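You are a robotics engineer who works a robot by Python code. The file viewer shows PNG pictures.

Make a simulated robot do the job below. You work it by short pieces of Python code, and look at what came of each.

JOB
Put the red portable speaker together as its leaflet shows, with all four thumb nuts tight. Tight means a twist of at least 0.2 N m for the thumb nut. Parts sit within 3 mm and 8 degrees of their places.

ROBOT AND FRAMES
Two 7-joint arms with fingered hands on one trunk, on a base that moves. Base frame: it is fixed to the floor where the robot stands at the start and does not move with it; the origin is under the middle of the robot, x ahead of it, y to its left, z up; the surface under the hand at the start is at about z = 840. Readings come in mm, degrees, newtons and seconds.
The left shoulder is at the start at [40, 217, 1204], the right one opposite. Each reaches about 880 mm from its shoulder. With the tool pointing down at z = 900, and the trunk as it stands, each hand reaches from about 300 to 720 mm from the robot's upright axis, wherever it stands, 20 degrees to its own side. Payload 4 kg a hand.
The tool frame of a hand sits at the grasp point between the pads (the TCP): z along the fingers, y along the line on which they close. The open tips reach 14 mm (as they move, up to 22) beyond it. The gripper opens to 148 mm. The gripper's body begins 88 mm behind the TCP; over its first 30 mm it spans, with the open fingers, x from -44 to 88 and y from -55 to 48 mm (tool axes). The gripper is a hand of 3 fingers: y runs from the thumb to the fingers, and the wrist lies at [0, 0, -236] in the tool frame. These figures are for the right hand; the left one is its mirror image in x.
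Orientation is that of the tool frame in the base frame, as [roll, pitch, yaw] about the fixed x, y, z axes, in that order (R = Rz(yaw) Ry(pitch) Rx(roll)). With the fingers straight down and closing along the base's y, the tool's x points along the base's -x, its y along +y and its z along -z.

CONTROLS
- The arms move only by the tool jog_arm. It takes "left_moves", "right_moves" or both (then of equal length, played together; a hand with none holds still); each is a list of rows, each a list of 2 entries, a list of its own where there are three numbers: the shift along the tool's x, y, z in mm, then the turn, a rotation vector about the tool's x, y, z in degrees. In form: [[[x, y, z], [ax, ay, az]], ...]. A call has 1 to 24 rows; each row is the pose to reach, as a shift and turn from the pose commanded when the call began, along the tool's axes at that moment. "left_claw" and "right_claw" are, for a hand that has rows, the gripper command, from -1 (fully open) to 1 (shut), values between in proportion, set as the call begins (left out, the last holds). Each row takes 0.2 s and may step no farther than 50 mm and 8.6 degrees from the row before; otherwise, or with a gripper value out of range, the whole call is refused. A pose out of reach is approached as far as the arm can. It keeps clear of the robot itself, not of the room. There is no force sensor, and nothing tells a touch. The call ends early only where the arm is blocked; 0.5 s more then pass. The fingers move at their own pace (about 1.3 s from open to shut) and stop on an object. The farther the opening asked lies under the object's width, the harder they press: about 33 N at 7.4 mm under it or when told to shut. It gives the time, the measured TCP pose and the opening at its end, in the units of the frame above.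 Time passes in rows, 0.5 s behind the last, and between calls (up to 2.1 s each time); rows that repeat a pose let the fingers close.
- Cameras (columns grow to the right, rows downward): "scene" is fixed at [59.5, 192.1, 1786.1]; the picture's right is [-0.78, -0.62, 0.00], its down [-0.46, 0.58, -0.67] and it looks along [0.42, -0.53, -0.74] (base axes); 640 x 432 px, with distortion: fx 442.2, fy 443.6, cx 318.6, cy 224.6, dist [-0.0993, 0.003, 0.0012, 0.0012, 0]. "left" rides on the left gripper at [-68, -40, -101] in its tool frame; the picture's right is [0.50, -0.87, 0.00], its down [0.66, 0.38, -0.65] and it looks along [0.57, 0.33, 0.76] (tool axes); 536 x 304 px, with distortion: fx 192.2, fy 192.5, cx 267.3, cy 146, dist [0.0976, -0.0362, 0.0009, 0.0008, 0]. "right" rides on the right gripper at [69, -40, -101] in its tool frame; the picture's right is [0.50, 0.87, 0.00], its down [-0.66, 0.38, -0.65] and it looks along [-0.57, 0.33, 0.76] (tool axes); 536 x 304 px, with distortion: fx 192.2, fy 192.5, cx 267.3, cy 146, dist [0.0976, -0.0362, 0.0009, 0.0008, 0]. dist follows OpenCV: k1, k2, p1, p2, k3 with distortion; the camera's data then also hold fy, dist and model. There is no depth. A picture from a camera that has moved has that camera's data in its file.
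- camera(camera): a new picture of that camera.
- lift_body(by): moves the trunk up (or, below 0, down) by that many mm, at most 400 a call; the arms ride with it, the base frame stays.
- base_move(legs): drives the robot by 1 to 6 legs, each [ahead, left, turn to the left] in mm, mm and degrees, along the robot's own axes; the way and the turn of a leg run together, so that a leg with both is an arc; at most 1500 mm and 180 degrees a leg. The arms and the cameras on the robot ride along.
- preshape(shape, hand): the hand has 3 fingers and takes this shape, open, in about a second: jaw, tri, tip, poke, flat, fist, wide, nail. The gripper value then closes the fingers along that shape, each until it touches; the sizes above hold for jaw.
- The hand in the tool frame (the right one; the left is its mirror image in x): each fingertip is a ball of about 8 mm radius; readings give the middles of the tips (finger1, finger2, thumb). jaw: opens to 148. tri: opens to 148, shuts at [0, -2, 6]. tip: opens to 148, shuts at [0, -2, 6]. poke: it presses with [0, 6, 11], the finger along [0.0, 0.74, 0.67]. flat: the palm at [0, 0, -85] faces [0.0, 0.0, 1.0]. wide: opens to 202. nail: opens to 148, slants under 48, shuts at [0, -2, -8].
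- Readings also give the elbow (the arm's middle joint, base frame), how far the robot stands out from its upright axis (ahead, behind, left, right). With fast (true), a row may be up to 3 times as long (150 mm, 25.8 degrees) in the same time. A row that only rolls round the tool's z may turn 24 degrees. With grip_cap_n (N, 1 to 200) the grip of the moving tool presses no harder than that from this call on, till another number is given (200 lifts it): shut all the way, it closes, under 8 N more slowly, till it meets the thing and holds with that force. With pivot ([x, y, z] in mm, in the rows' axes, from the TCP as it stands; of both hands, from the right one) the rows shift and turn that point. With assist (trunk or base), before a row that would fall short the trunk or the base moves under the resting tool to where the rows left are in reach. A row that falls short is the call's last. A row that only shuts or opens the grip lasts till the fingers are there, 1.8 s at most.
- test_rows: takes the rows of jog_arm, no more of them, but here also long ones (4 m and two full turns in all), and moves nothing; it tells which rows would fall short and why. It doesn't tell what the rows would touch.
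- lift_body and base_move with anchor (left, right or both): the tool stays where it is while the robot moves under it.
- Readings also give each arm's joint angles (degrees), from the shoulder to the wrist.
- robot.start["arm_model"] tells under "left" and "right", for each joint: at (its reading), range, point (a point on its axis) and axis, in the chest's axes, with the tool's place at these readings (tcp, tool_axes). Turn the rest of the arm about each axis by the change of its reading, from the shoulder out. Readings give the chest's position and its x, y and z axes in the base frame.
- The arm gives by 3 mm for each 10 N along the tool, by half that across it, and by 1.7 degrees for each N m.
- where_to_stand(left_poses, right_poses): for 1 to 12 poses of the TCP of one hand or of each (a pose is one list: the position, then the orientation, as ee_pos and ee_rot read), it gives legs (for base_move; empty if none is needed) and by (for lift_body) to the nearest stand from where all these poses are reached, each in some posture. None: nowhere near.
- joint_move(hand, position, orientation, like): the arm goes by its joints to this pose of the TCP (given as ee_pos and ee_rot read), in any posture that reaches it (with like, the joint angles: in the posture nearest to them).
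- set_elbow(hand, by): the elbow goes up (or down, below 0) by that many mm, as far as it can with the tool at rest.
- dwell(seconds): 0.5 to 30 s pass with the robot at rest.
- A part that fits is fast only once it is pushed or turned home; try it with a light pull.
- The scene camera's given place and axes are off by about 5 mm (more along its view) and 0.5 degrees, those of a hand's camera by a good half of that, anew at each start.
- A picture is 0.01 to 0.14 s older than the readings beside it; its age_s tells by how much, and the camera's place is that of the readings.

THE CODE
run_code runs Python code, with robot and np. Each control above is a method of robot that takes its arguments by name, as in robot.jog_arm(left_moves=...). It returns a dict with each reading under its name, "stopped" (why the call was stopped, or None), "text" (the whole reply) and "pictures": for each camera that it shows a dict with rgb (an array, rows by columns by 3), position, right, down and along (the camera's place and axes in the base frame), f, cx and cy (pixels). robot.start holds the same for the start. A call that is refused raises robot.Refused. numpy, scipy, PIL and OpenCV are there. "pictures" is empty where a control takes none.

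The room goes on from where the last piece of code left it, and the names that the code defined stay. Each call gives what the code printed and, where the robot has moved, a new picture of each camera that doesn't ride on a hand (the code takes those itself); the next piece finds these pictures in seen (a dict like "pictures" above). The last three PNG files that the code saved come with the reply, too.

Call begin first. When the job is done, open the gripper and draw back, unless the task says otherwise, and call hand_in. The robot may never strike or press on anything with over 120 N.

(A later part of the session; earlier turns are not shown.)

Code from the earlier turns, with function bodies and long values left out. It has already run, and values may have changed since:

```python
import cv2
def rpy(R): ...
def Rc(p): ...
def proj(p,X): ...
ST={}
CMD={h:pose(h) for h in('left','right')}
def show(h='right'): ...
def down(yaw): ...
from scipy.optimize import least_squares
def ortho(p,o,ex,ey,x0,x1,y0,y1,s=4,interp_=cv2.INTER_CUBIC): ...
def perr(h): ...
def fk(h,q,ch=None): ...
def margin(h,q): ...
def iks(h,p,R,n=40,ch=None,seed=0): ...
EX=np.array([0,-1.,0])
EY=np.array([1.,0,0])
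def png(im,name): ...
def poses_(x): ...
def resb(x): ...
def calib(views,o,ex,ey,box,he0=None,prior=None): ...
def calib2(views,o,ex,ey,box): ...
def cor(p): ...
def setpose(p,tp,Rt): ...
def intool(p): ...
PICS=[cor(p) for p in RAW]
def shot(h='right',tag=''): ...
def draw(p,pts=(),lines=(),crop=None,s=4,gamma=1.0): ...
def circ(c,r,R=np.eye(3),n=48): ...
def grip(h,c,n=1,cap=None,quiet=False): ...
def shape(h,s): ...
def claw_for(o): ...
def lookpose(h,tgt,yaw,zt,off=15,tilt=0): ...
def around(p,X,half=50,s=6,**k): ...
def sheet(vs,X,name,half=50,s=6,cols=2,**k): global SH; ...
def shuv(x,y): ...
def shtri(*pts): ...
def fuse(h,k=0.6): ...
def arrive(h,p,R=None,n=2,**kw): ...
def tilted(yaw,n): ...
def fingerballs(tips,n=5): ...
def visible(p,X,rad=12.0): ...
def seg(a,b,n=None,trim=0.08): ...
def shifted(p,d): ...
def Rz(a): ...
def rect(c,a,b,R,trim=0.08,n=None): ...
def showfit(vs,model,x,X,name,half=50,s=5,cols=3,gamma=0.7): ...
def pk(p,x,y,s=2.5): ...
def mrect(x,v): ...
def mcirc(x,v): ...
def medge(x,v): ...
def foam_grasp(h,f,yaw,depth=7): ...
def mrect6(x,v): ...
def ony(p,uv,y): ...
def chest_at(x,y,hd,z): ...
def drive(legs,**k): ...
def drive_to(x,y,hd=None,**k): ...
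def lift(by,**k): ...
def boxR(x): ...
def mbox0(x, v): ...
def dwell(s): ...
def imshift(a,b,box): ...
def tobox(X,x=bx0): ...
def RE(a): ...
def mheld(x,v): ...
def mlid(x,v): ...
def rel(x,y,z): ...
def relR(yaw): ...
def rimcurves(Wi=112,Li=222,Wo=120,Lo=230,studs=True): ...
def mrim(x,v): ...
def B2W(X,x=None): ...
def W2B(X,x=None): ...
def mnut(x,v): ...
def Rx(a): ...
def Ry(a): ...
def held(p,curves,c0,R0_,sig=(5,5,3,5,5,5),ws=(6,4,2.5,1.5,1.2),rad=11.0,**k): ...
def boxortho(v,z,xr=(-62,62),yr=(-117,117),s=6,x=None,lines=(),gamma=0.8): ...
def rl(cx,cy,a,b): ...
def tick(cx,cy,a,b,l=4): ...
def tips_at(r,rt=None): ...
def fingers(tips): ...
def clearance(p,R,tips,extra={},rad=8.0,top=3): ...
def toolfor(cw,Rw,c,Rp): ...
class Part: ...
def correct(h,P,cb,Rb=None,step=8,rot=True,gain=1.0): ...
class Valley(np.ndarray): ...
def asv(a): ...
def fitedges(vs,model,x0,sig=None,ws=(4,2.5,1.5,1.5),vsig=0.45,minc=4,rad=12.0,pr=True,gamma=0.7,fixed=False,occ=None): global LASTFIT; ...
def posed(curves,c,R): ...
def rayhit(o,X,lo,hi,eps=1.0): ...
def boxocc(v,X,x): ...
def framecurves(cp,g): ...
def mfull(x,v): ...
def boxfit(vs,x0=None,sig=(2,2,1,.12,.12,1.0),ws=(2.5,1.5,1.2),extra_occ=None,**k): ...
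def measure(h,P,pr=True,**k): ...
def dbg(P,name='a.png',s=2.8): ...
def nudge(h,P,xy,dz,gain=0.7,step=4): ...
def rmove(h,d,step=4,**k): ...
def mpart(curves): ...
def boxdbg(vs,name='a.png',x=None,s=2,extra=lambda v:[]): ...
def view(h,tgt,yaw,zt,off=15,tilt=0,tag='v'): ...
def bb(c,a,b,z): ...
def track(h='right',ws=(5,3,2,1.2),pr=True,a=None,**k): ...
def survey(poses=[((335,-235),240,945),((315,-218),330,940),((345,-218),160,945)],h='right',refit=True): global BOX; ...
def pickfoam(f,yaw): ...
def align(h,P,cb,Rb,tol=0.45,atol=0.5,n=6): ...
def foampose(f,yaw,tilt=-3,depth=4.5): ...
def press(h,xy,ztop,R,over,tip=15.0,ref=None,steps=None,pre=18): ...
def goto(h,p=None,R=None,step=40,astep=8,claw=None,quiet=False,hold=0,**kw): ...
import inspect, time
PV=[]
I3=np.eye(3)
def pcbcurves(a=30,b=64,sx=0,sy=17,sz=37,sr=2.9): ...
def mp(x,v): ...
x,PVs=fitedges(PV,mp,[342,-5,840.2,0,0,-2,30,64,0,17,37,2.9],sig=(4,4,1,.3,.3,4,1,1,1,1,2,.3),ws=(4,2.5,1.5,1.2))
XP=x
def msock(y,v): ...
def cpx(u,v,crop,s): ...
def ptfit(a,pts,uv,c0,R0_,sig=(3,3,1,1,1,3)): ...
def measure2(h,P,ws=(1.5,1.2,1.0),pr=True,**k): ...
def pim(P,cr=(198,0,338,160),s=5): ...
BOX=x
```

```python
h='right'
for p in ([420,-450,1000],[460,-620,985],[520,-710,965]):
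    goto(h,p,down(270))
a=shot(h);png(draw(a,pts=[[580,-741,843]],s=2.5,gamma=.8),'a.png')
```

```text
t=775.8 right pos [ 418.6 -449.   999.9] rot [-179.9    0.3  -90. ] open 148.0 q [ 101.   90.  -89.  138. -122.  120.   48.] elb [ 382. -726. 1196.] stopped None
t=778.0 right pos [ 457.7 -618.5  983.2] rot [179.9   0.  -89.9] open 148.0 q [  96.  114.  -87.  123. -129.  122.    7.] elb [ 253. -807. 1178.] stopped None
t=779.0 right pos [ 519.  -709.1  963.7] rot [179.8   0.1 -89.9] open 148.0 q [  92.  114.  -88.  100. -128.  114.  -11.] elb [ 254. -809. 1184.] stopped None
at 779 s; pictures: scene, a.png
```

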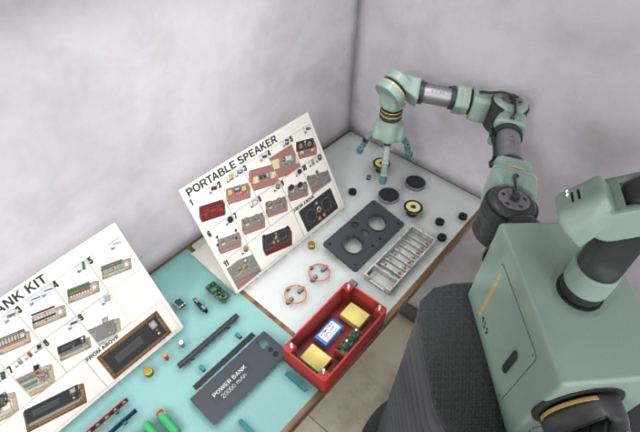

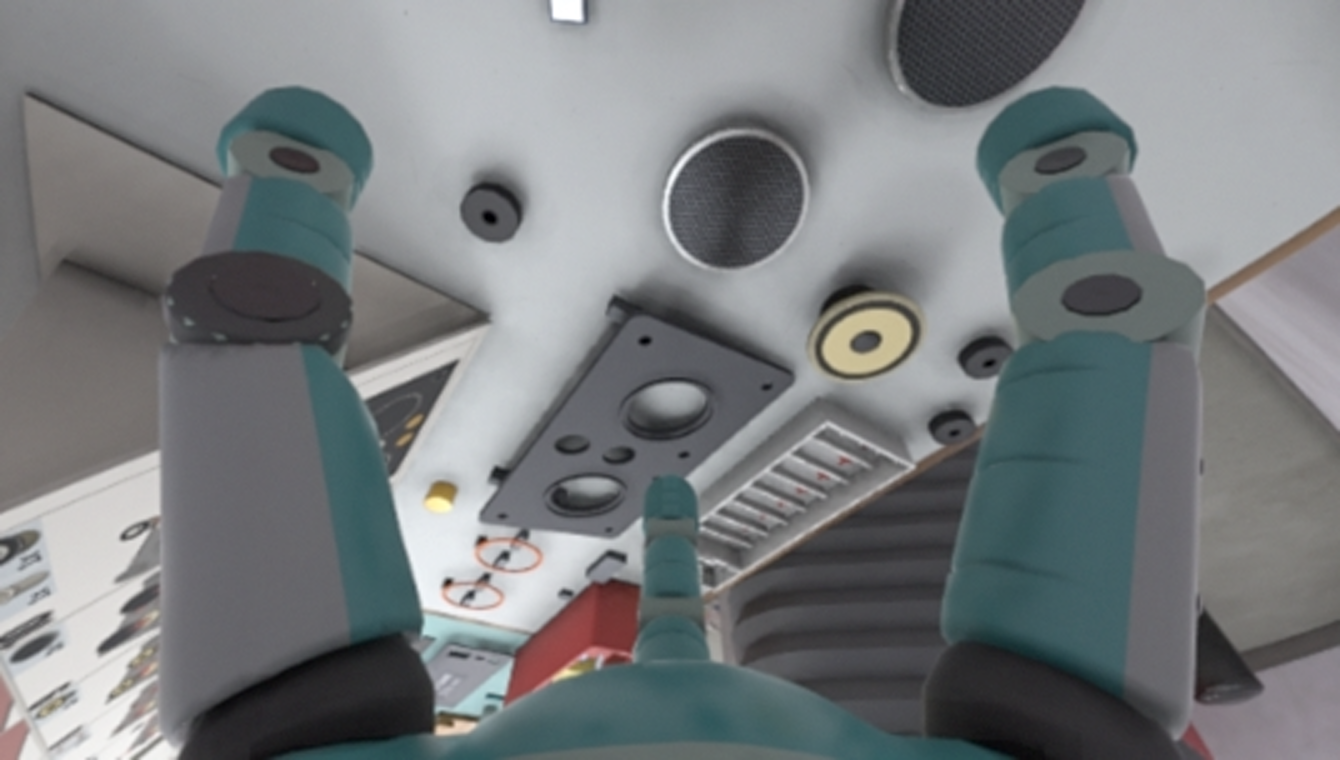

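```python
def elb(): 
    e=ST['right_elbow'];return round(e[1]-(-885-0.0596*(e[0]-150)))
MV=[]
goto(h,[560,-730,940],quiet=True);print(elb())
for yaw in (270,350,190):
    MV.append(view(h,(580,-741),yaw,900,10,tag='mod'));print('elbow to wall',elb())
sheet(MV,[580,-741,842],'a.png',half=25,s=11,cols=3,gamma=.8)
png(draw(MV[0],s=2.5,gamma=.8),'b.png')
```

```text
100
311 [ 610. -797. 1002.] [  94.  106. -101.   84. -121.   99.  -13.]
elbow to wall 106
312 [ 639. -718. 1001.] [  81.  106.  -93.   83. -114.   94.  -93.]
elbow to wall 106
313 [ 529. -783. 1001.] [  92.  104.  -98.   80. -120.  100.   65.]
elbow to wall 111
at 788 s; pictures: scene, a.png, b.png
```

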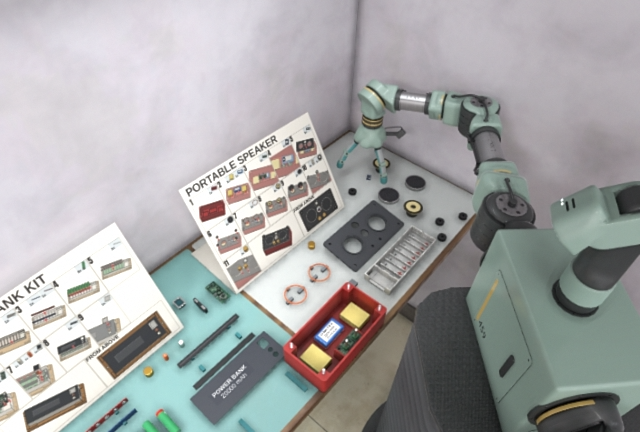

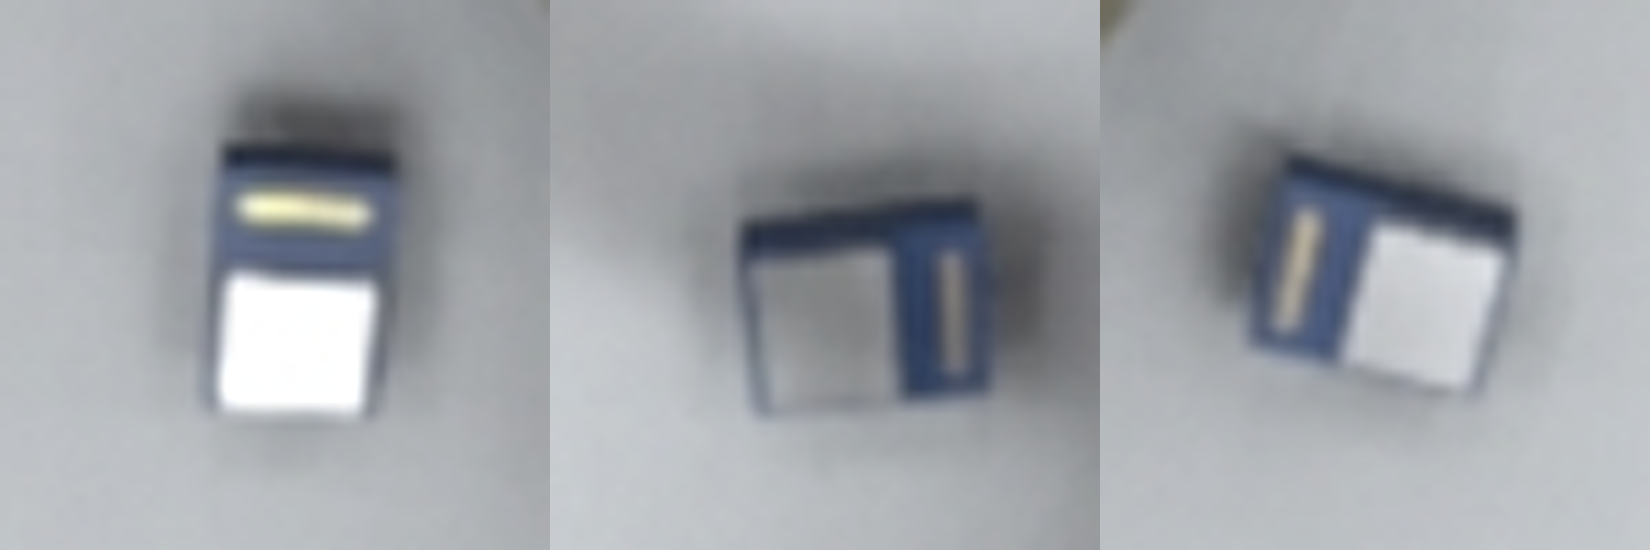

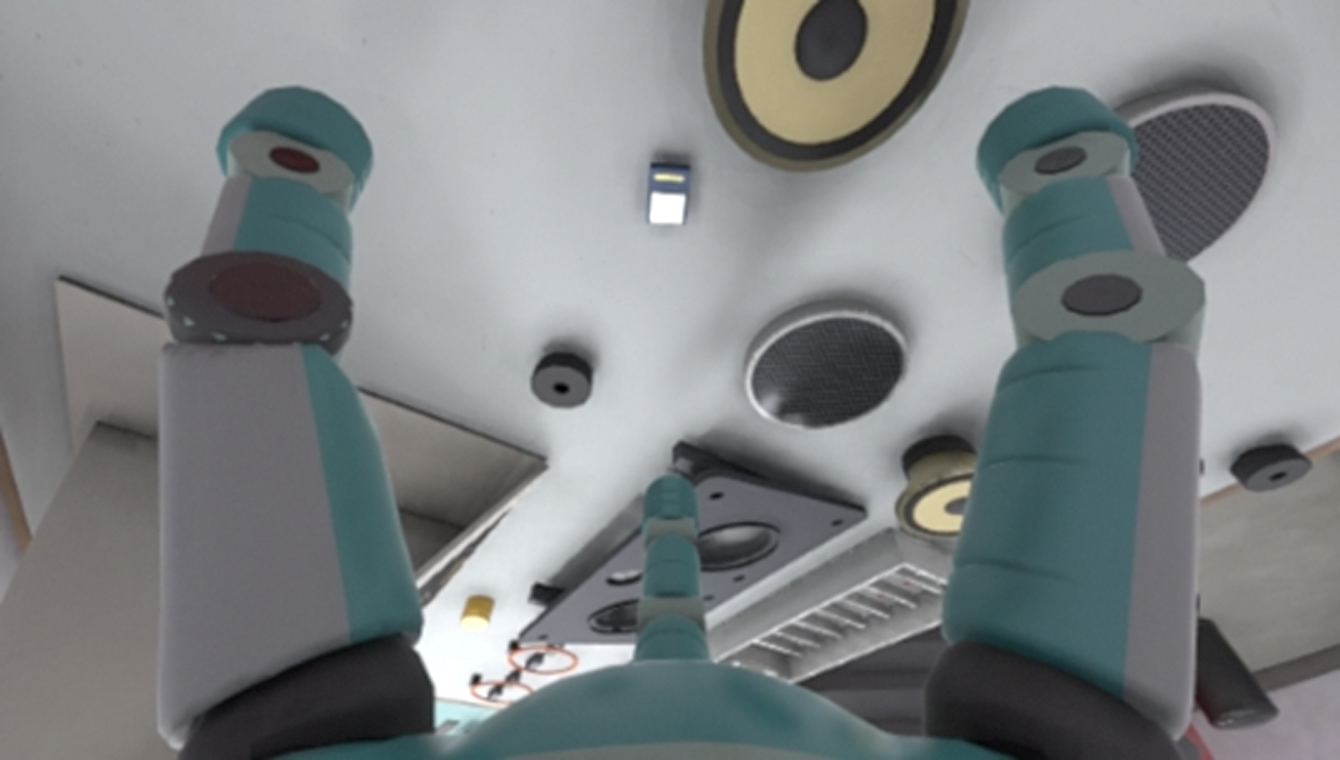

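```python
def modcurves(a=18,b=13,t=4.5,cx=-3,ca=10.5,cb=11,ct=0.5):
    return rect([0,0,0],a,b,I3,n=8,trim=.15)+rect([cx,0,ct],ca,cb,I3,n=6,trim=.2)
def mm(x,v):
    R=Rz(x[3]);c=x[:3];cs=posed(rect([0,0,0],x[4],x[5],I3,n=8,trim=.15),c,R)
    lo=posed(rect([0,0,-x[6]],x[4],x[5],I3,n=8,trim=.15),c,R)
    d=(v['position']-c)@R;nrm=[[0,-1],[1,0],[0,1],[-1,0]]
    out=[]
    for i in range(4):
        out.append(lo[i] if np.dot(nrm[i],d[:2])>15 else cs[i])
    return out+posed(rect([x[7],0,x[10]],x[8],x[9],I3,n=6,trim=.2),c,R)
xm,MVs=fitedges(MV,mm,[581,-741,843,297,18,13,4.5,-3,10.5,11,0.5],sig=(3,3,2,5,1,1,1.5,1,1,1,1),ws=(3,2,1.2,1))
showfit(MVs,mm,xm,xm[:3],'a.png',half=25,s=11)
ims=[]
for i,(u,v) in [(7,(268,73)),(9,(246,69)),(6,(280,76)),(12,(196,148)),(7,(233,113)),(9,(213,112))]:
    im=draw(PICS[i],crop=(u-20,v-20,u+20,v+20),s=13);ims.append(im[::-1,::-1])
png(np.vstack([np.hstack(ims[:3]),np.hstack(ims[3:])]),'b.png')
```

```text
fit [ 580.36 -741.43  843.3   296.4    17.12   11.64    7.63   -3.4    10.07   10.98    0.61] sd [0.28 0.29 0.74 0.6  0.17 0.19 0.48 0.1  0.14 0.13 0.31] n 150 med px 0.10
at 788 s; pictures: a.png, b.png
```

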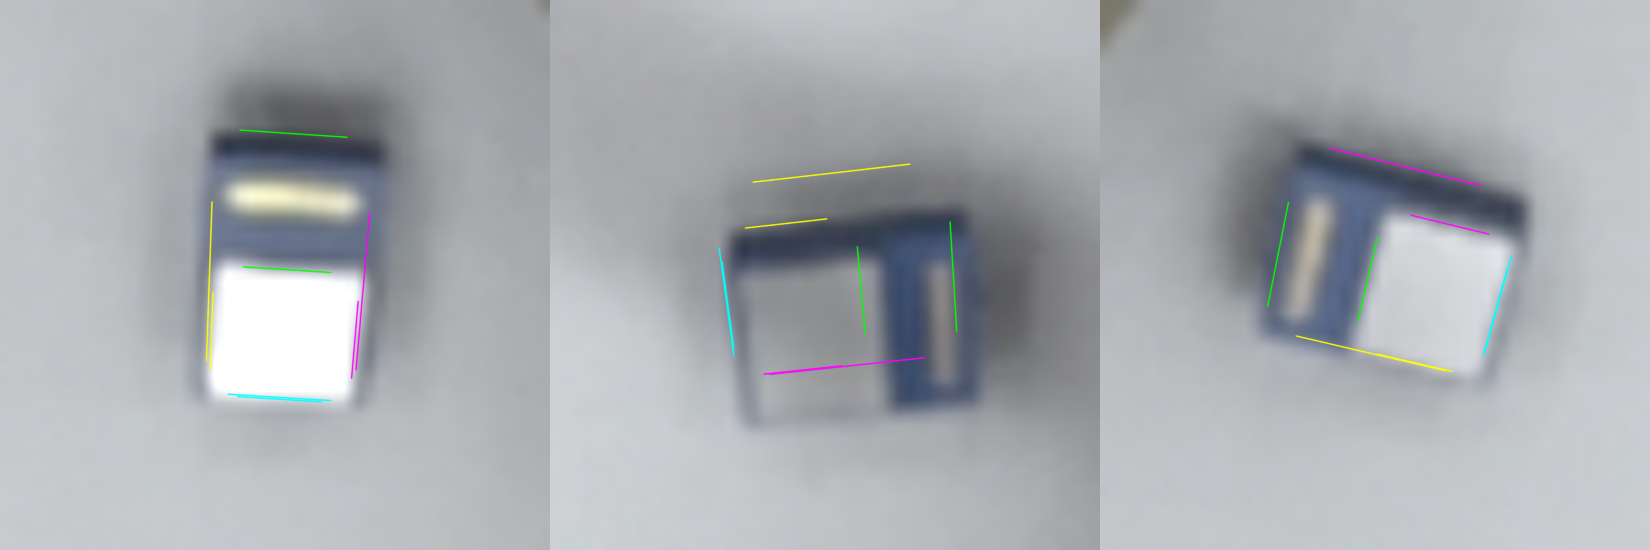

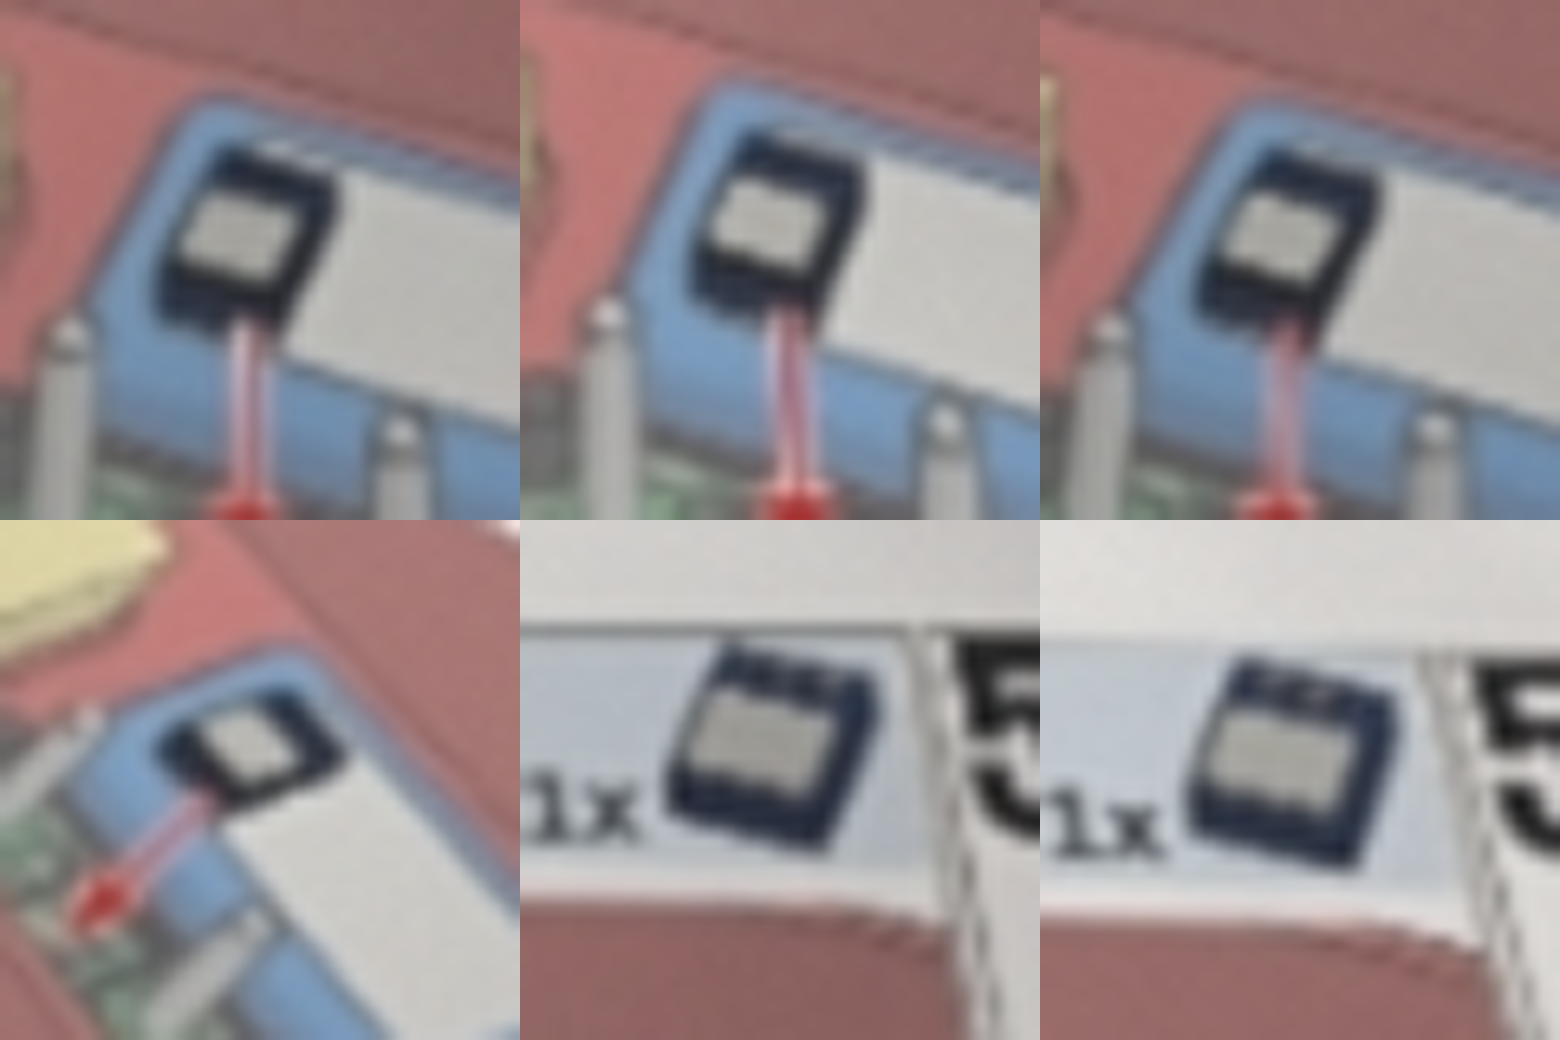

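```python
sheet(MVs,xm[:3],'c.png',half=25,s=11,cols=3)
for tr in [((218,262),(880,260),(1350,347)),((364,270),(890,412),(1388,212)),((352,402),(758,424),(1514,240)),((208,396),(742,272),(1478,378))]:
    print(shtri(*tr))
```

```text
(array([ 585.4, -742.1,  847.6]), [1.3, 1.0, 1.1])
(array([ 575.6, -746.8,  848.2]), [1.8, 1.2, 1.5])
(array([ 571.2, -738. ,  848. ]), [1.5, 1.1, 1.0])
(array([ 581.1, -733. ,  847.6]), [1.3, 1.1, 1.1])
at 788 s; pictures: c.png
```

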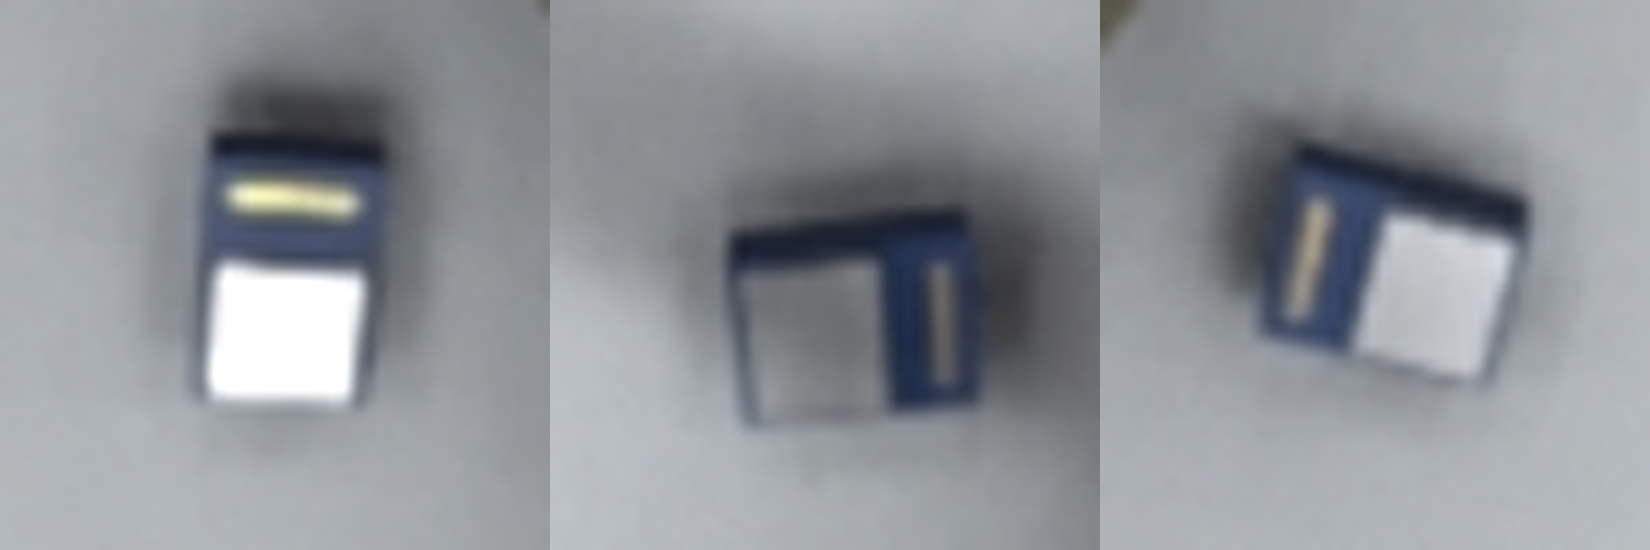

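```python
xm,MVs=fitedges(MV,mm,[579.6,-742.6,845.5,296,18,13,5,-3,10.5,11,1],sig=(3,3,2,5,1,1,1.5,1,1,1,1),ws=(2,1.5,1.2,1),vsig=0.8)
print([ (a['position']-b['position']).round(1) for a,b in zip(MVs,MV)])
showfit(MVs,mm,xm,xm[:3],'a.png',half=25,s=11)
```

```text
fit [ 579.68 -742.24  846.59  297.09   16.74   11.72    7.94   -3.36    9.89   11.28    0.27] sd [0.48 0.49 1.1  0.56 0.18 0.2  0.48 0.11 0.15 0.15 0.31] n 154 med px 0.15
[array([ 0.2, -0. ,  0.4]), array([ 0.1,  0.1, -0.9]), array([-0.4, -0.1,  0.3])]
at 788 s; pictures: a.png
```

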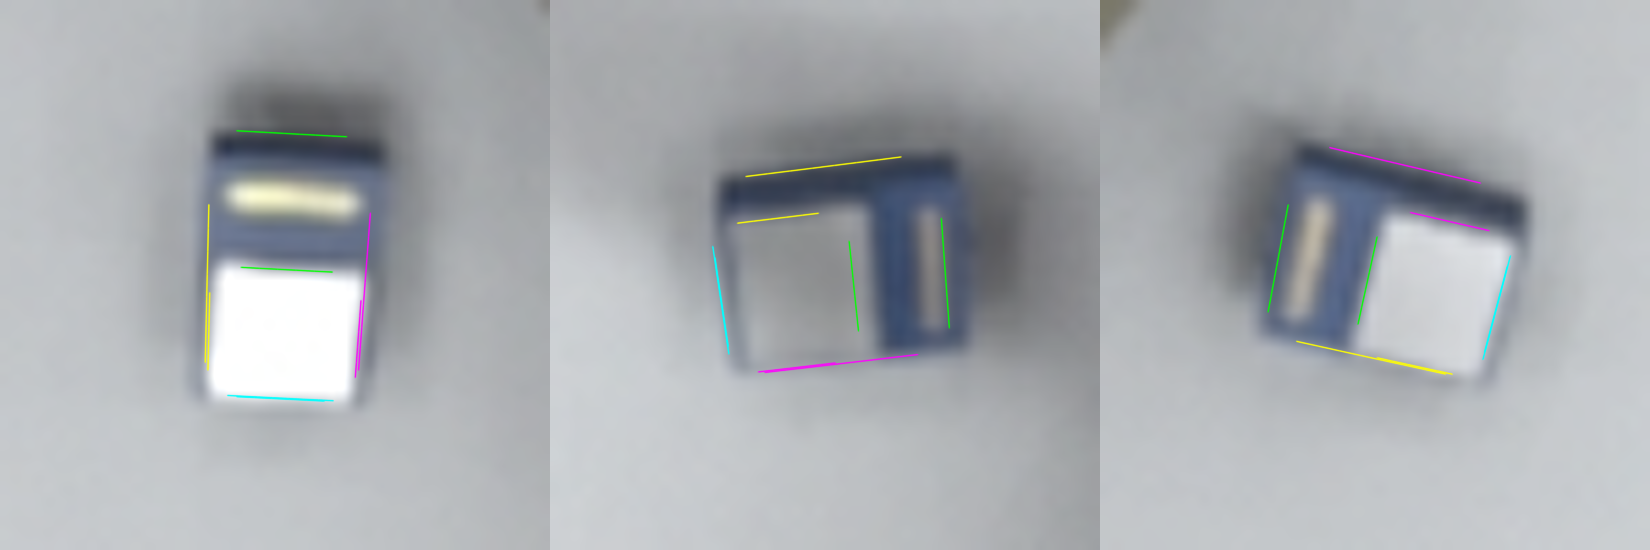

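```python
print([ (j['range']) for j in robot.start['arm_model']['right']['joints']] if 'joints' in robot.start['arm_model']['right'] else robot.start['arm_model']['right'])
print(fingerballs(tips_at(15),2).round(1))
```

```text
{'at': [-5.57, 116.48, 27.31, 112.98, -98.28, 119.67, 82.2], 'range': [[-66.0, 170.0], [-23.0, 147.0], [-147.0, 147.0], [2.0, 144.0], [-164.0, 164.0], [-164.0, 164.0], [-172.0, 172.0]], 'point': [[35.6, -144.1, 1.2], [35.6, -214.2, 1.4], [40.2, -312.2, 50.2], [78.6, -534.6, 173.9], [164.7, -509.2, 201.2], [322.1, -407.5, 225.0], [322.5, -407.7, 170.0]], 'axis': [[0.0, -1.0, 0.0019], [-0.9956, 0.0002, 0.0935], [0.0417, -0.8942, 0.4457], [-0.3824, 0.3978, 0.834], [0.8336, 0.538, 0.1256], [0.123, 0.8563, -0.5016], [0.0073, -0.0027, -1.0]], 'slides': [False, False, False, False, False, False, False], 'tcp': [323.8, -408.2, -10.7], 'tool_axes': [[-1.0, 0.0021, -0.0073], [0.0021, 1.0, -0.0026], [0.0073, -0.0027, -1.0]]}
[[ 13.    7.5   6. ]
 [ 29.   16.8  -4.8]
 [ 29.   16.8  -4.8]
 [ 41.7  24.1 -36.7]
 [ 41.7  24.1 -36.7]
 [ 33.8  19.5 -89. ]
 [-13.    7.5   6. ]
 [-29.   16.8  -4.8]
 [-29.   16.8  -4.8]
 [-41.7  24.1 -36.7]
 [-41.7  24.1 -36.7]
 [-33.8  19.5 -89. ]
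 [  0.  -15.    6. ]
 [  0.  -33.5  -4.8]
 [  0.  -33.5  -4.8]
 [  0.  -48.2 -36.7]
 [  0.  -48.2 -36.7]
 [  0.  -39.  -89. ]]
at 788 s; pictures: none, as the robot has not moved
```

```python
Rw=RE(XP[3:6])
def mcap(y,v):
    return posed([circ([y[0],y[1],y[2]],y[3],n=20)],XP[:3],Rw)
sheet(PV,[342,-5,845],'c.png',half=60,s=6,gamma=.7);SH['vs']=PVs
X,e=shtri((470,160),(877,280),(563,1165),(875,1160));print('cap',(X-XP[:3])@Rw,e)
def pcbortho(v,z,s=10):
    im=ortho(v,XP[:3]+Rw@[0,0,z],Rw@EX,Rw@EY,-36,36,-20,20,s).copy();im=(255*(im/255.)**.7).astype(np.uint8)
    for L in rect([-1,17,0],10,10,I3,trim=0)+rect([-1,-17,0],10,10,I3,trim=0):
        L=np.array(L);c=np.c_[(36-L[:,1])*s,(20-L[:,0])*s];cv2.polylines(im,[np.round(c*16).astype(np.int32)],False,(255,0,255),1,cv2.LINE_AA,4)
    return im
png(np.vstack([np.hstack([pcbortho(PVs[i],z) for i in (1,2)]) for z in (0,5,7)]),'a.png')
```

```text
cap [ 8.8 27.6  8.9] [0.5, 0.1, 0.4, 0.1]
at 788 s; pictures: c.png, a.png
```

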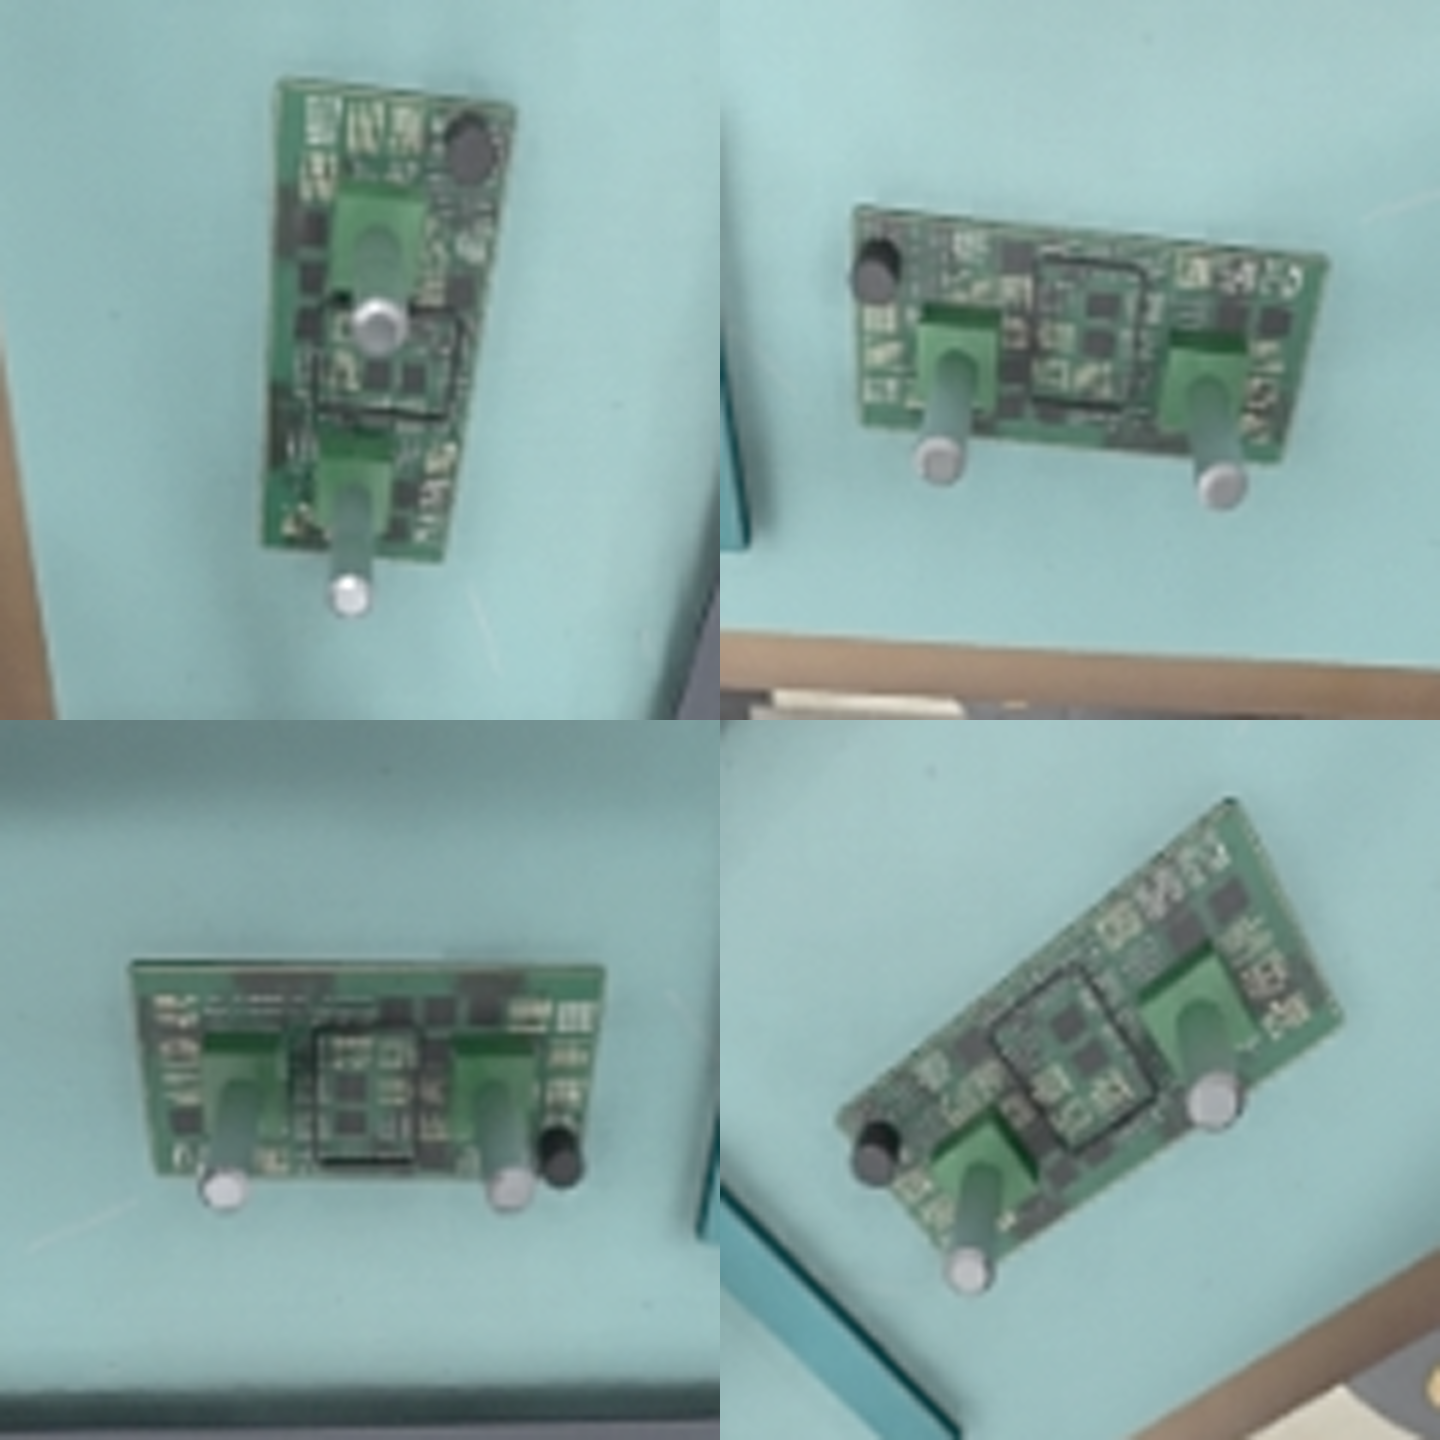

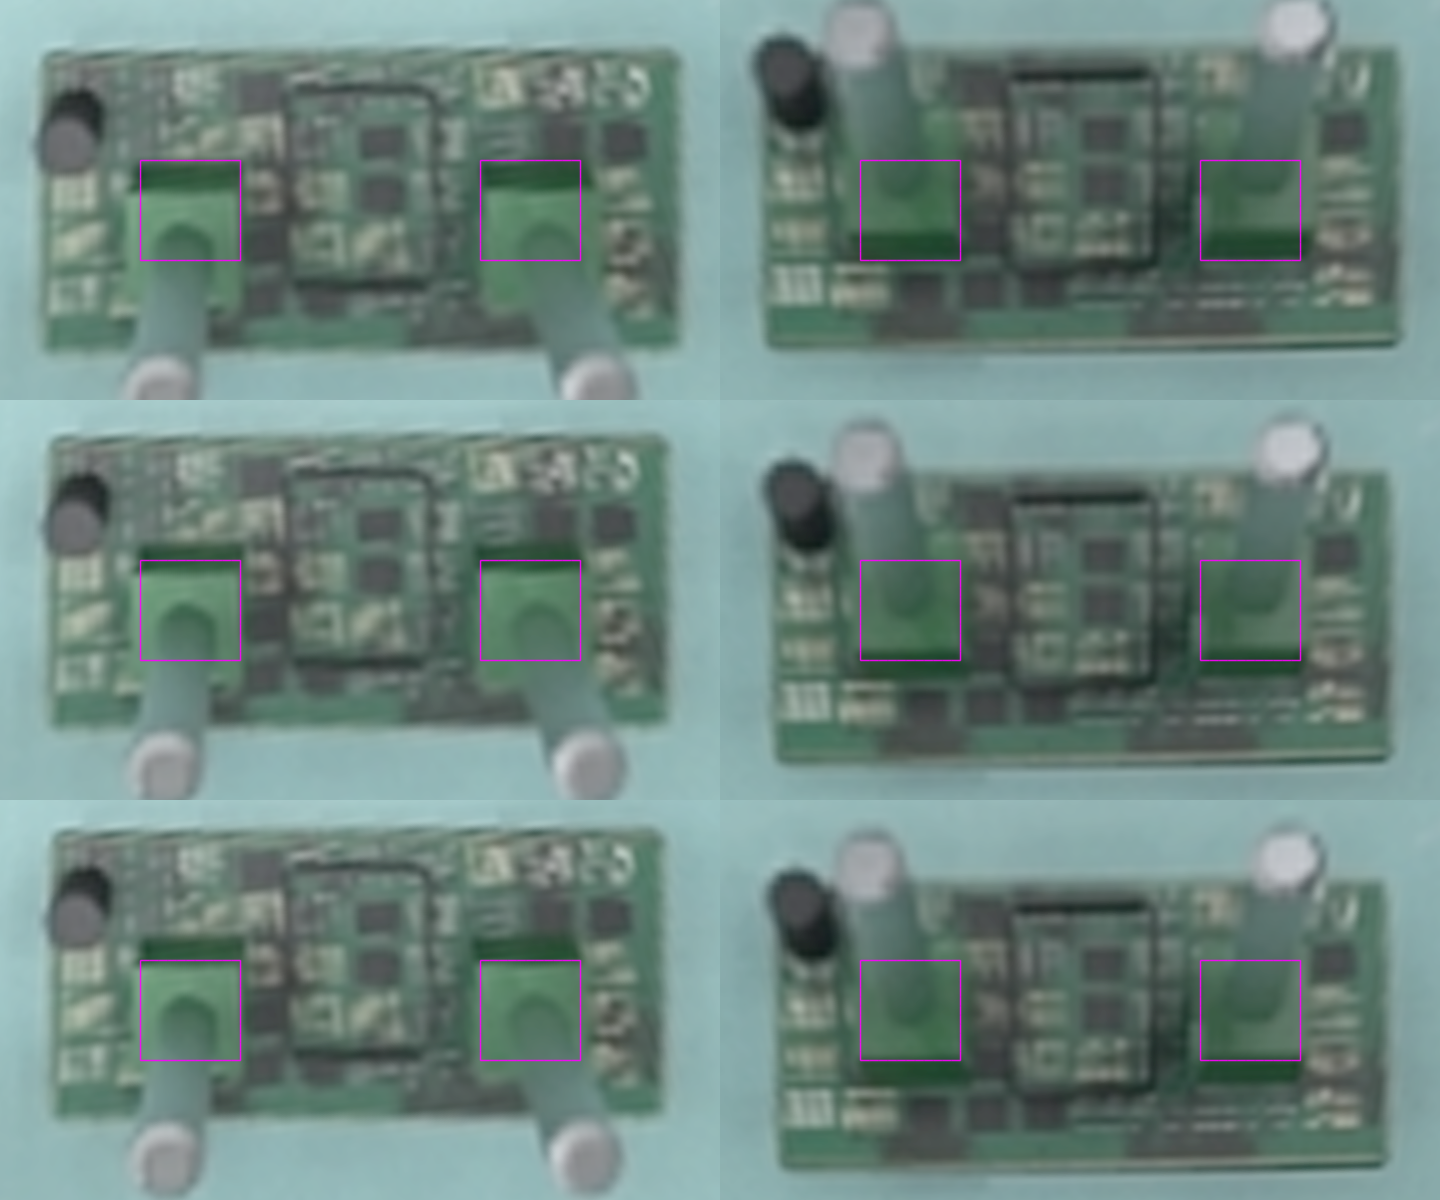

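```python
PCB0=np.array([-39.2,0,-21.4])
def dbox(B,lo,hi): return np.linalg.norm(np.maximum(0,np.maximum(np.array(lo)-B,B-np.array(hi))),axis=1)
def dcyl(B,c,r,z): return np.hypot(np.maximum(0,np.hypot(B[:,0]-c[0],B[:,1]-c[1])-r),np.maximum(0,B[:,2]-z))
def pcbclear(B,rad=8):
    D={'shL':dcyl(B,(-1,17),3,36.5),'shR':dcyl(B,(-1,-17),3,36.5),'potL':dbox(B,[-6,12,0],[4,22,7]),'potR':dbox(B,[-6,-22,0],[4,-12,7]),'cap':dcyl(B,(8.8,27.6),3,9),
       'wall':dbox(B,[-21,-99,-40],[-17,99,21.4]),'lipL':dbox(B,[-16,33,-9],[16,36,3.5]),'lipR':dbox(B,[-16,-36,-9],[16,-33,3.5]),'pcb':dbox(B,[-15,-32,-2],[15,32,0]),'rim':dbox(B,[-8,-8,0],[12.2,8,3]),'back':dbox(B,[95,-99,-40],[99,99,21.4])}
    n=len(B)//3
    return sorted([(round(float(d.min()-rad),1),k,['f1','f2','th'][d.argmin()//n]) for k,d in D.items()])[:5]
def pinchpose(mid,t,r,yaw=0):
    R=Rz(yaw)@Ry(t)@down(90);return np.array(mid)-R@[0,r/2,6],R
for t in (34,38,42,46):
    for mid in ([11,0,11.3],[12,0,9]):
        p,R=pinchpose(mid,t,15.9)
        print(t,mid,pcbclear(fingerballs(tips_at(15.9,14),10)@R.T+p),'| open',pcbclear(fingerballs(tips_at(19),10)@R.T+p)[:3])
p,R=pinchpose(PCB0+[11,0,11],40,15.9);pw,Rw_=B2W(p),RE(BOX[3:6])@R
S=iks('right',pw,Rw_,n=60)
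for q in S[:8]: print(q.round(0),margin('right',q),fk('right',q)[2][3].round(0))
print(ST['right_joint angles'])
```

```text
34 [11, 0, 11.3] [(0.2, 'potL', 'f1'), (0.2, 'potR', 'f2'), (0.6, 'cap', 'f1'), (1.4, 'shL', 'f1'), (1.4, 'shR', 'f2')] | open [(-0.6, 'cap', 'f1'), (-0.5, 'wall', 'th'), (1.0, 'potL', 'f1')]
34 [12, 0, 9] [(0.2, 'potL', 'f1'), (0.2, 'potR', 'f2'), (0.3, 'rim', 'f1'), (0.6, 'cap', 'f1'), (1.0, 'pcb', 'f1')] | open [(-0.8, 'wall', 'th'), (-0.3, 'cap', 'f1'), (0.1, 'pcb', 'f1')]
38 [11, 0, 11.3] [(0.2, 'potL', 'f1'), (0.2, 'potR', 'f2'), (0.5, 'cap', 'f1'), (1.4, 'shL', 'f1'), (1.4, 'shR', 'f2')] | open [(-0.7, 'cap', 'f1'), (0.9, 'potL', 'f1'), (0.9, 'potR', 'f2')]
38 [12, 0, 9] [(0.2, 'potL', 'f1'), (0.2, 'potR', 'f2'), (0.3, 'rim', 'f1'), (0.6, 'cap', 'f1'), (1.0, 'pcb', 'f1')] | open [(-0.3, 'cap', 'f1'), (0.0, 'pcb', 'f1'), (0.8, 'wall', 'th')]
42 [11, 0, 11.3] [(0.2, 'potL', 'f1'), (0.2, 'potR', 'f2'), (0.4, 'cap', 'f1'), (1.4, 'shL', 'f1'), (1.4, 'shR', 'f2')] | open [(-0.8, 'cap', 'f1'), (0.8, 'potL', 'f1'), (0.8, 'potR', 'f2')]
42 [12, 0, 9] [(0.2, 'potL', 'f1'), (0.2, 'potR', 'f2'), (0.3, 'rim', 'f1'), (0.6, 'cap', 'f1'), (1.0, 'pcb', 'f1')] | open [(-0.3, 'cap', 'f1'), (-0.0, 'pcb', 'f1'), (1.2, 'potL', 'f1')]
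46 [11, 0, 11.3] [(0.2, 'potL', 'f1'), (0.2, 'potR', 'f2'), (0.3, 'cap', 'f1'), (1.4, 'shL', 'f1'), (1.4, 'shR', 'f2')] | open [(-0.9, 'cap', 'f1'), (0.7, 'potL', 'f1'), (0.7, 'potR', 'f2')]
46 [12, 0, 9] [(0.2, 'potL', 'f1'), (0.2, 'potR', 'f2'), (0.3, 'rim', 'f1'), (0.6, 'cap', 'f1'), (1.0, 'pcb', 'f1')] | open [(-0.4, 'cap', 'f1'), (-0.1, 'pcb', 'f1'), (1.1, 'potL', 'f1')]
[  84.   49. -100.  112.  -82.   83. -109.] 31.592344425265637 [ 485. -497. 1144.]
[  86.   49. -103.  112.  -80.   81. -110.] 31.589526600855635 [ 486. -496. 1151.]
[  53.   44.  -55.  112. -112.  118. -113.] 31.58667005486528 [ 452. -500. 1019.]
[  89.   48. -107.  112.  -77.   79. -110.] 31.584977864278116 [ 487. -492. 1163.]
[  68.   49.  -77.  112.  -96.   99. -109.] 31.581923858020133 [ 474. -506. 1081.]
[  43.   38.  -40.  112. -129.  138. -122.] 26.313293766902945 [ 426. -484.  971.]
[  49.   42.  -49.  112.  150. -124.  151.] 14.169853481320388 [ 444. -496. 1002.]
[92.0, 103.9, -98.1, 79.8, -120.2, 100.5, 64.6]
at 788 s; pictures: none, as the robot has not moved
```

```python
md=lambda x,v:[circ(x[:3],x[3],n=60)]
png(np.vstack([draw(v,lines=md([570,-797,870,29],v),s=1.5) for v in MV]),'a.png')
```

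```text
at 788 s; pictures: a.png
```

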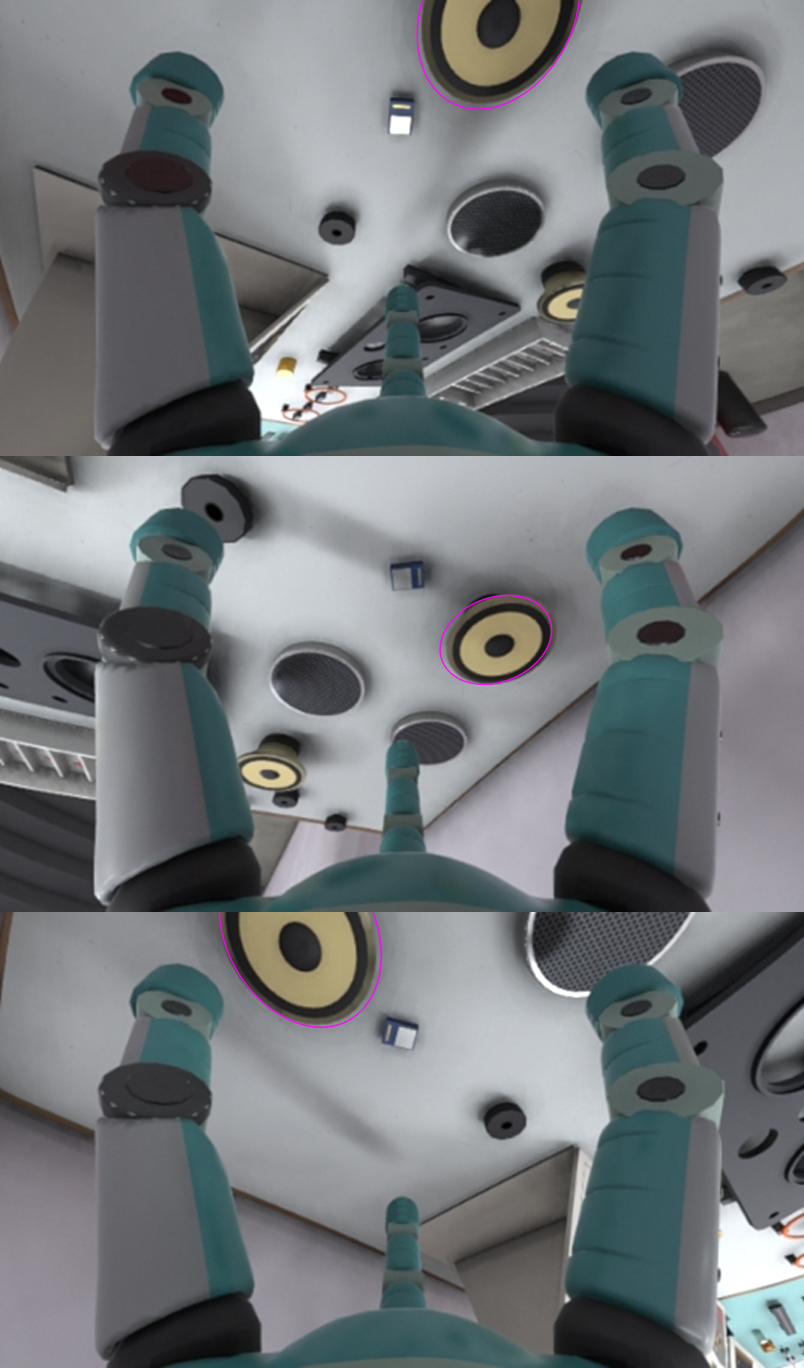

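```python
from scipy.ndimage import gaussian_filter
def boxfaces(lo,hi,lab):
    (x0,y0,z0),(x1,y1,z1)=lo,hi
    F=[([[x0,y0,z0],[x0,y0,z1],[x0,y1,z1],[x0,y1,z0]],[-1,0,0]),([[x1,y0,z0],[x1,y0,z1],[x1,y1,z1],[x1,y1,z0]],[1,0,0]),
       ([[x0,y0,z0],[x0,y0,z1],[x1,y0,z1],[x1,y0,z0]],[0,-1,0]),([[x0,y1,z0],[x0,y1,z1],[x1,y1,z1],[x1,y1,z0]],[0,1,0]),([[x0,y0,z1],[x1,y0,z1],[x1,y1,z1],[x0,y1,z1]],[0,0,1])]
    return [(np.array(p,float),np.array(n,float),l) for (p,n),l in zip(F,lab)]
def modfaces(d):
    a,b,t,cx,ca,cb,ct,gx=d
    return boxfaces([-a/2,-b/2,0],[a/2,b/2,t],[0,0,0,0,1])+boxfaces([gx-.8,-4.8,t],[gx+.8,4.8,t+.05],[1,1,1,1,3])[4:]+boxfaces([cx-ca/2,-cb/2,t],[cx+ca/2,cb/2,t+ct],[4,4,4,4,2])
def softpoly(uv,gx,gy):
    e=np.roll(uv,-1,0)-uv;L=np.linalg.norm(e,axis=1)+1e-9;sg=np.sign((uv[:,0]*e[:,1]-uv[:,1]*e[:,0]).sum())
    m=1
    for k in range(len(uv)): m=m*np.clip(0.5+3*sg*(e[k,0]*(gy-uv[k,1])-e[k,1]*(gx-uv[k,0]))/L[k],0,1)
    return m
def render(v,faces,c,R,win,nl,psf=0.75):
    x0,y0,x1,y1=win;gx,gy=np.meshgrid(x0+(np.arange(3*(x1-x0))-1)/3,y0+(np.arange(3*(y1-y0))-1)/3)
    M=np.zeros((nl,)+gx.shape)
    for p,n,l in faces:
        X=c+p@R.T
        if np.dot(R@n,v['position']-X[0])<=0: continue
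        m=softpoly(proj(v,X),gx,gy);M*=1-m;M[l]+=m
    M=gaussian_filter(M,(0,3*psf,3*psf))[:,1::3,1::3];return M
def fingermask(v,win,rad=9.5,X=None):
    x0,y0,x1,y1=win;m=np.zeros((y1-y0,x1-x0),np.uint8)
    B=fingerballs(v['tips'],10)@v['tR'].T+v['tp'];Xc=(B-v['position'])@Rc(v)
    for i,(b,bc) in enumerate(zip(B,Xc)):
        if bc[2]<15: continue
        if X is not None and np.linalg.norm(b-v['position'])>np.linalg.norm(X-v['position'])+9: continue
        d=(b-v['position']);d/=np.linalg.norm(d);u=np.cross(d,[0.3,0.2,1]);u/=np.linalg.norm(u);w=np.cross(d,u);t=np.linspace(0,6.283,14)[:,None]
        r_=rad+(0 if i%30<5 else 1.5)
        cv2.fillConvexPoly(m,np.round(proj(v,b+r_*(np.cos(t)*u+np.sin(t)*w))-[x0,y0]).astype(np.int32),1)
    return m>0
def rfit(vs,fun,x0,sig,nl=5,pad=3,vsig=0.5,psf=0.75,occ=None,pr=True,rad=9.0):
    """fun(x)->(faces,c,R)"""
    x0=np.array(x0,float);nx=len(x0);multi=len(vs)>1;z=np.r_[x0,np.zeros(3*len(vs)*multi)]
    for it in range(2):
        D=[];F,c,R=fun(z[:nx])
        for k,v in enumerate(vs):
            vv=shifted(v,z[nx+3*k:nx+3*k+3]) if multi else v
            uv=proj(vv,np.vstack([c+p@R.T for p,_,_ in F]));lo=np.maximum(0,np.floor(uv.min(0))-pad-3).astype(int);hi=np.minimum([536,304],np.ceil(uv.max(0))+pad+4).astype(int)
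            win=(lo[0],lo[1],hi[0],hi[1]);A=render(vv,F,c,R,win,nl,psf).sum(0)
            ok=cv2.dilate((A>0.5).astype(np.uint8),np.ones((2*pad+1,)*2,np.uint8))>0
            ok&=~fingermask(v,win,rad,c)
            if occ is not None: ok&=~occ(v,win)
            I=np.asarray(v['rgb'],float)[lo[1]:hi[1],lo[0]:hi[0]];yy,xx=np.mgrid[-1:1:1j*I.shape[0],-1:1:1j*I.shape[1]]
            D.append((win,ok,I,np.stack([xx*0+1,xx,yy,xx*xx,yy*yy,xx*yy])))
        def one(z,k):
            F,c,R=fun(z[:nx]);win,ok,I,Bg=D[k];v=shifted(vs[k],z[nx+3*k:nx+3*k+3]) if multi else vs[k]
            M=render(v,F,c,R,win,nl,psf);A=np.concatenate([M,(1-M.sum(0))*Bg]);Ao=A[:,ok].T
            pri=np.zeros((A.shape[0],3));pri[:nl]=60;lam=np.r_[np.full(nl,0.02),np.full(6,1e-3)]
            co=np.linalg.solve(Ao.T@Ao+np.diag(lam),Ao.T@I[ok]+lam[:,None]*pri);return Ao@co-I[ok],np.einsum('kij,kc->ijc',A,co)
        def res(z):
            r=np.concatenate([one(z,k)[0].ravel() for k in range(len(vs))])/12
            return np.r_[np.sign(r)*np.sqrt(np.log1p(r*r)),(z[:nx]-x0)/sig,z[nx:]/vsig]
        z0=z.copy();f=least_squares(lambda d:res(z0+d-10),np.full(len(z),10.),diff_step=0.004,max_nfev=25);z=z0+f.x-10
    sd=np.sqrt(np.diag(np.linalg.inv(f.jac.T@f.jac)))[:nx]
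    if pr: print('rfit',np.array2string(z[:nx],precision=2),'sd',np.array2string(sd,precision=2),'rms',round(float(np.concatenate([one(z,k)[0].ravel() for k in range(len(vs))]).std()),1))
    ims=[]
    for k in range(len(vs)):
        win,ok,I,_=D[k];im=np.vstack([I,one(z,k)[1]*(0.35+0.65*ok[...,None])]).clip(0,255).astype(np.uint8);ims.append(cv2.resize(im,(int(im.shape[1]*700/im.shape[0]),700),interpolation=cv2.INTER_CUBIC))
    return z[:nx],np.hstack(ims)
t0=time.time()
xm,im=rfit(MV,lambda x:(modfaces(x[4:]),x[:3],Rz(x[3])),[579.7,-742.3,839.5,297,18,13,6,-3,10.5,11,1,6.3],sig=[3,3,2,5,1,1,2,1,1,1,1,1]);png(im,'a.png');print(time.time()-t0)
```

```text
rfit [ 581.47 -741.03  838.61  296.02   18.13   12.68    5.24   -3.31   10.34   11.23    1.33    6.45] sd [0.11 0.1  0.39 0.11 0.06 0.07 0.18 0.03 0.04 0.04 0.08 0.03] rms 7.8
9.222424745559692
at 788 s; pictures: a.png
```

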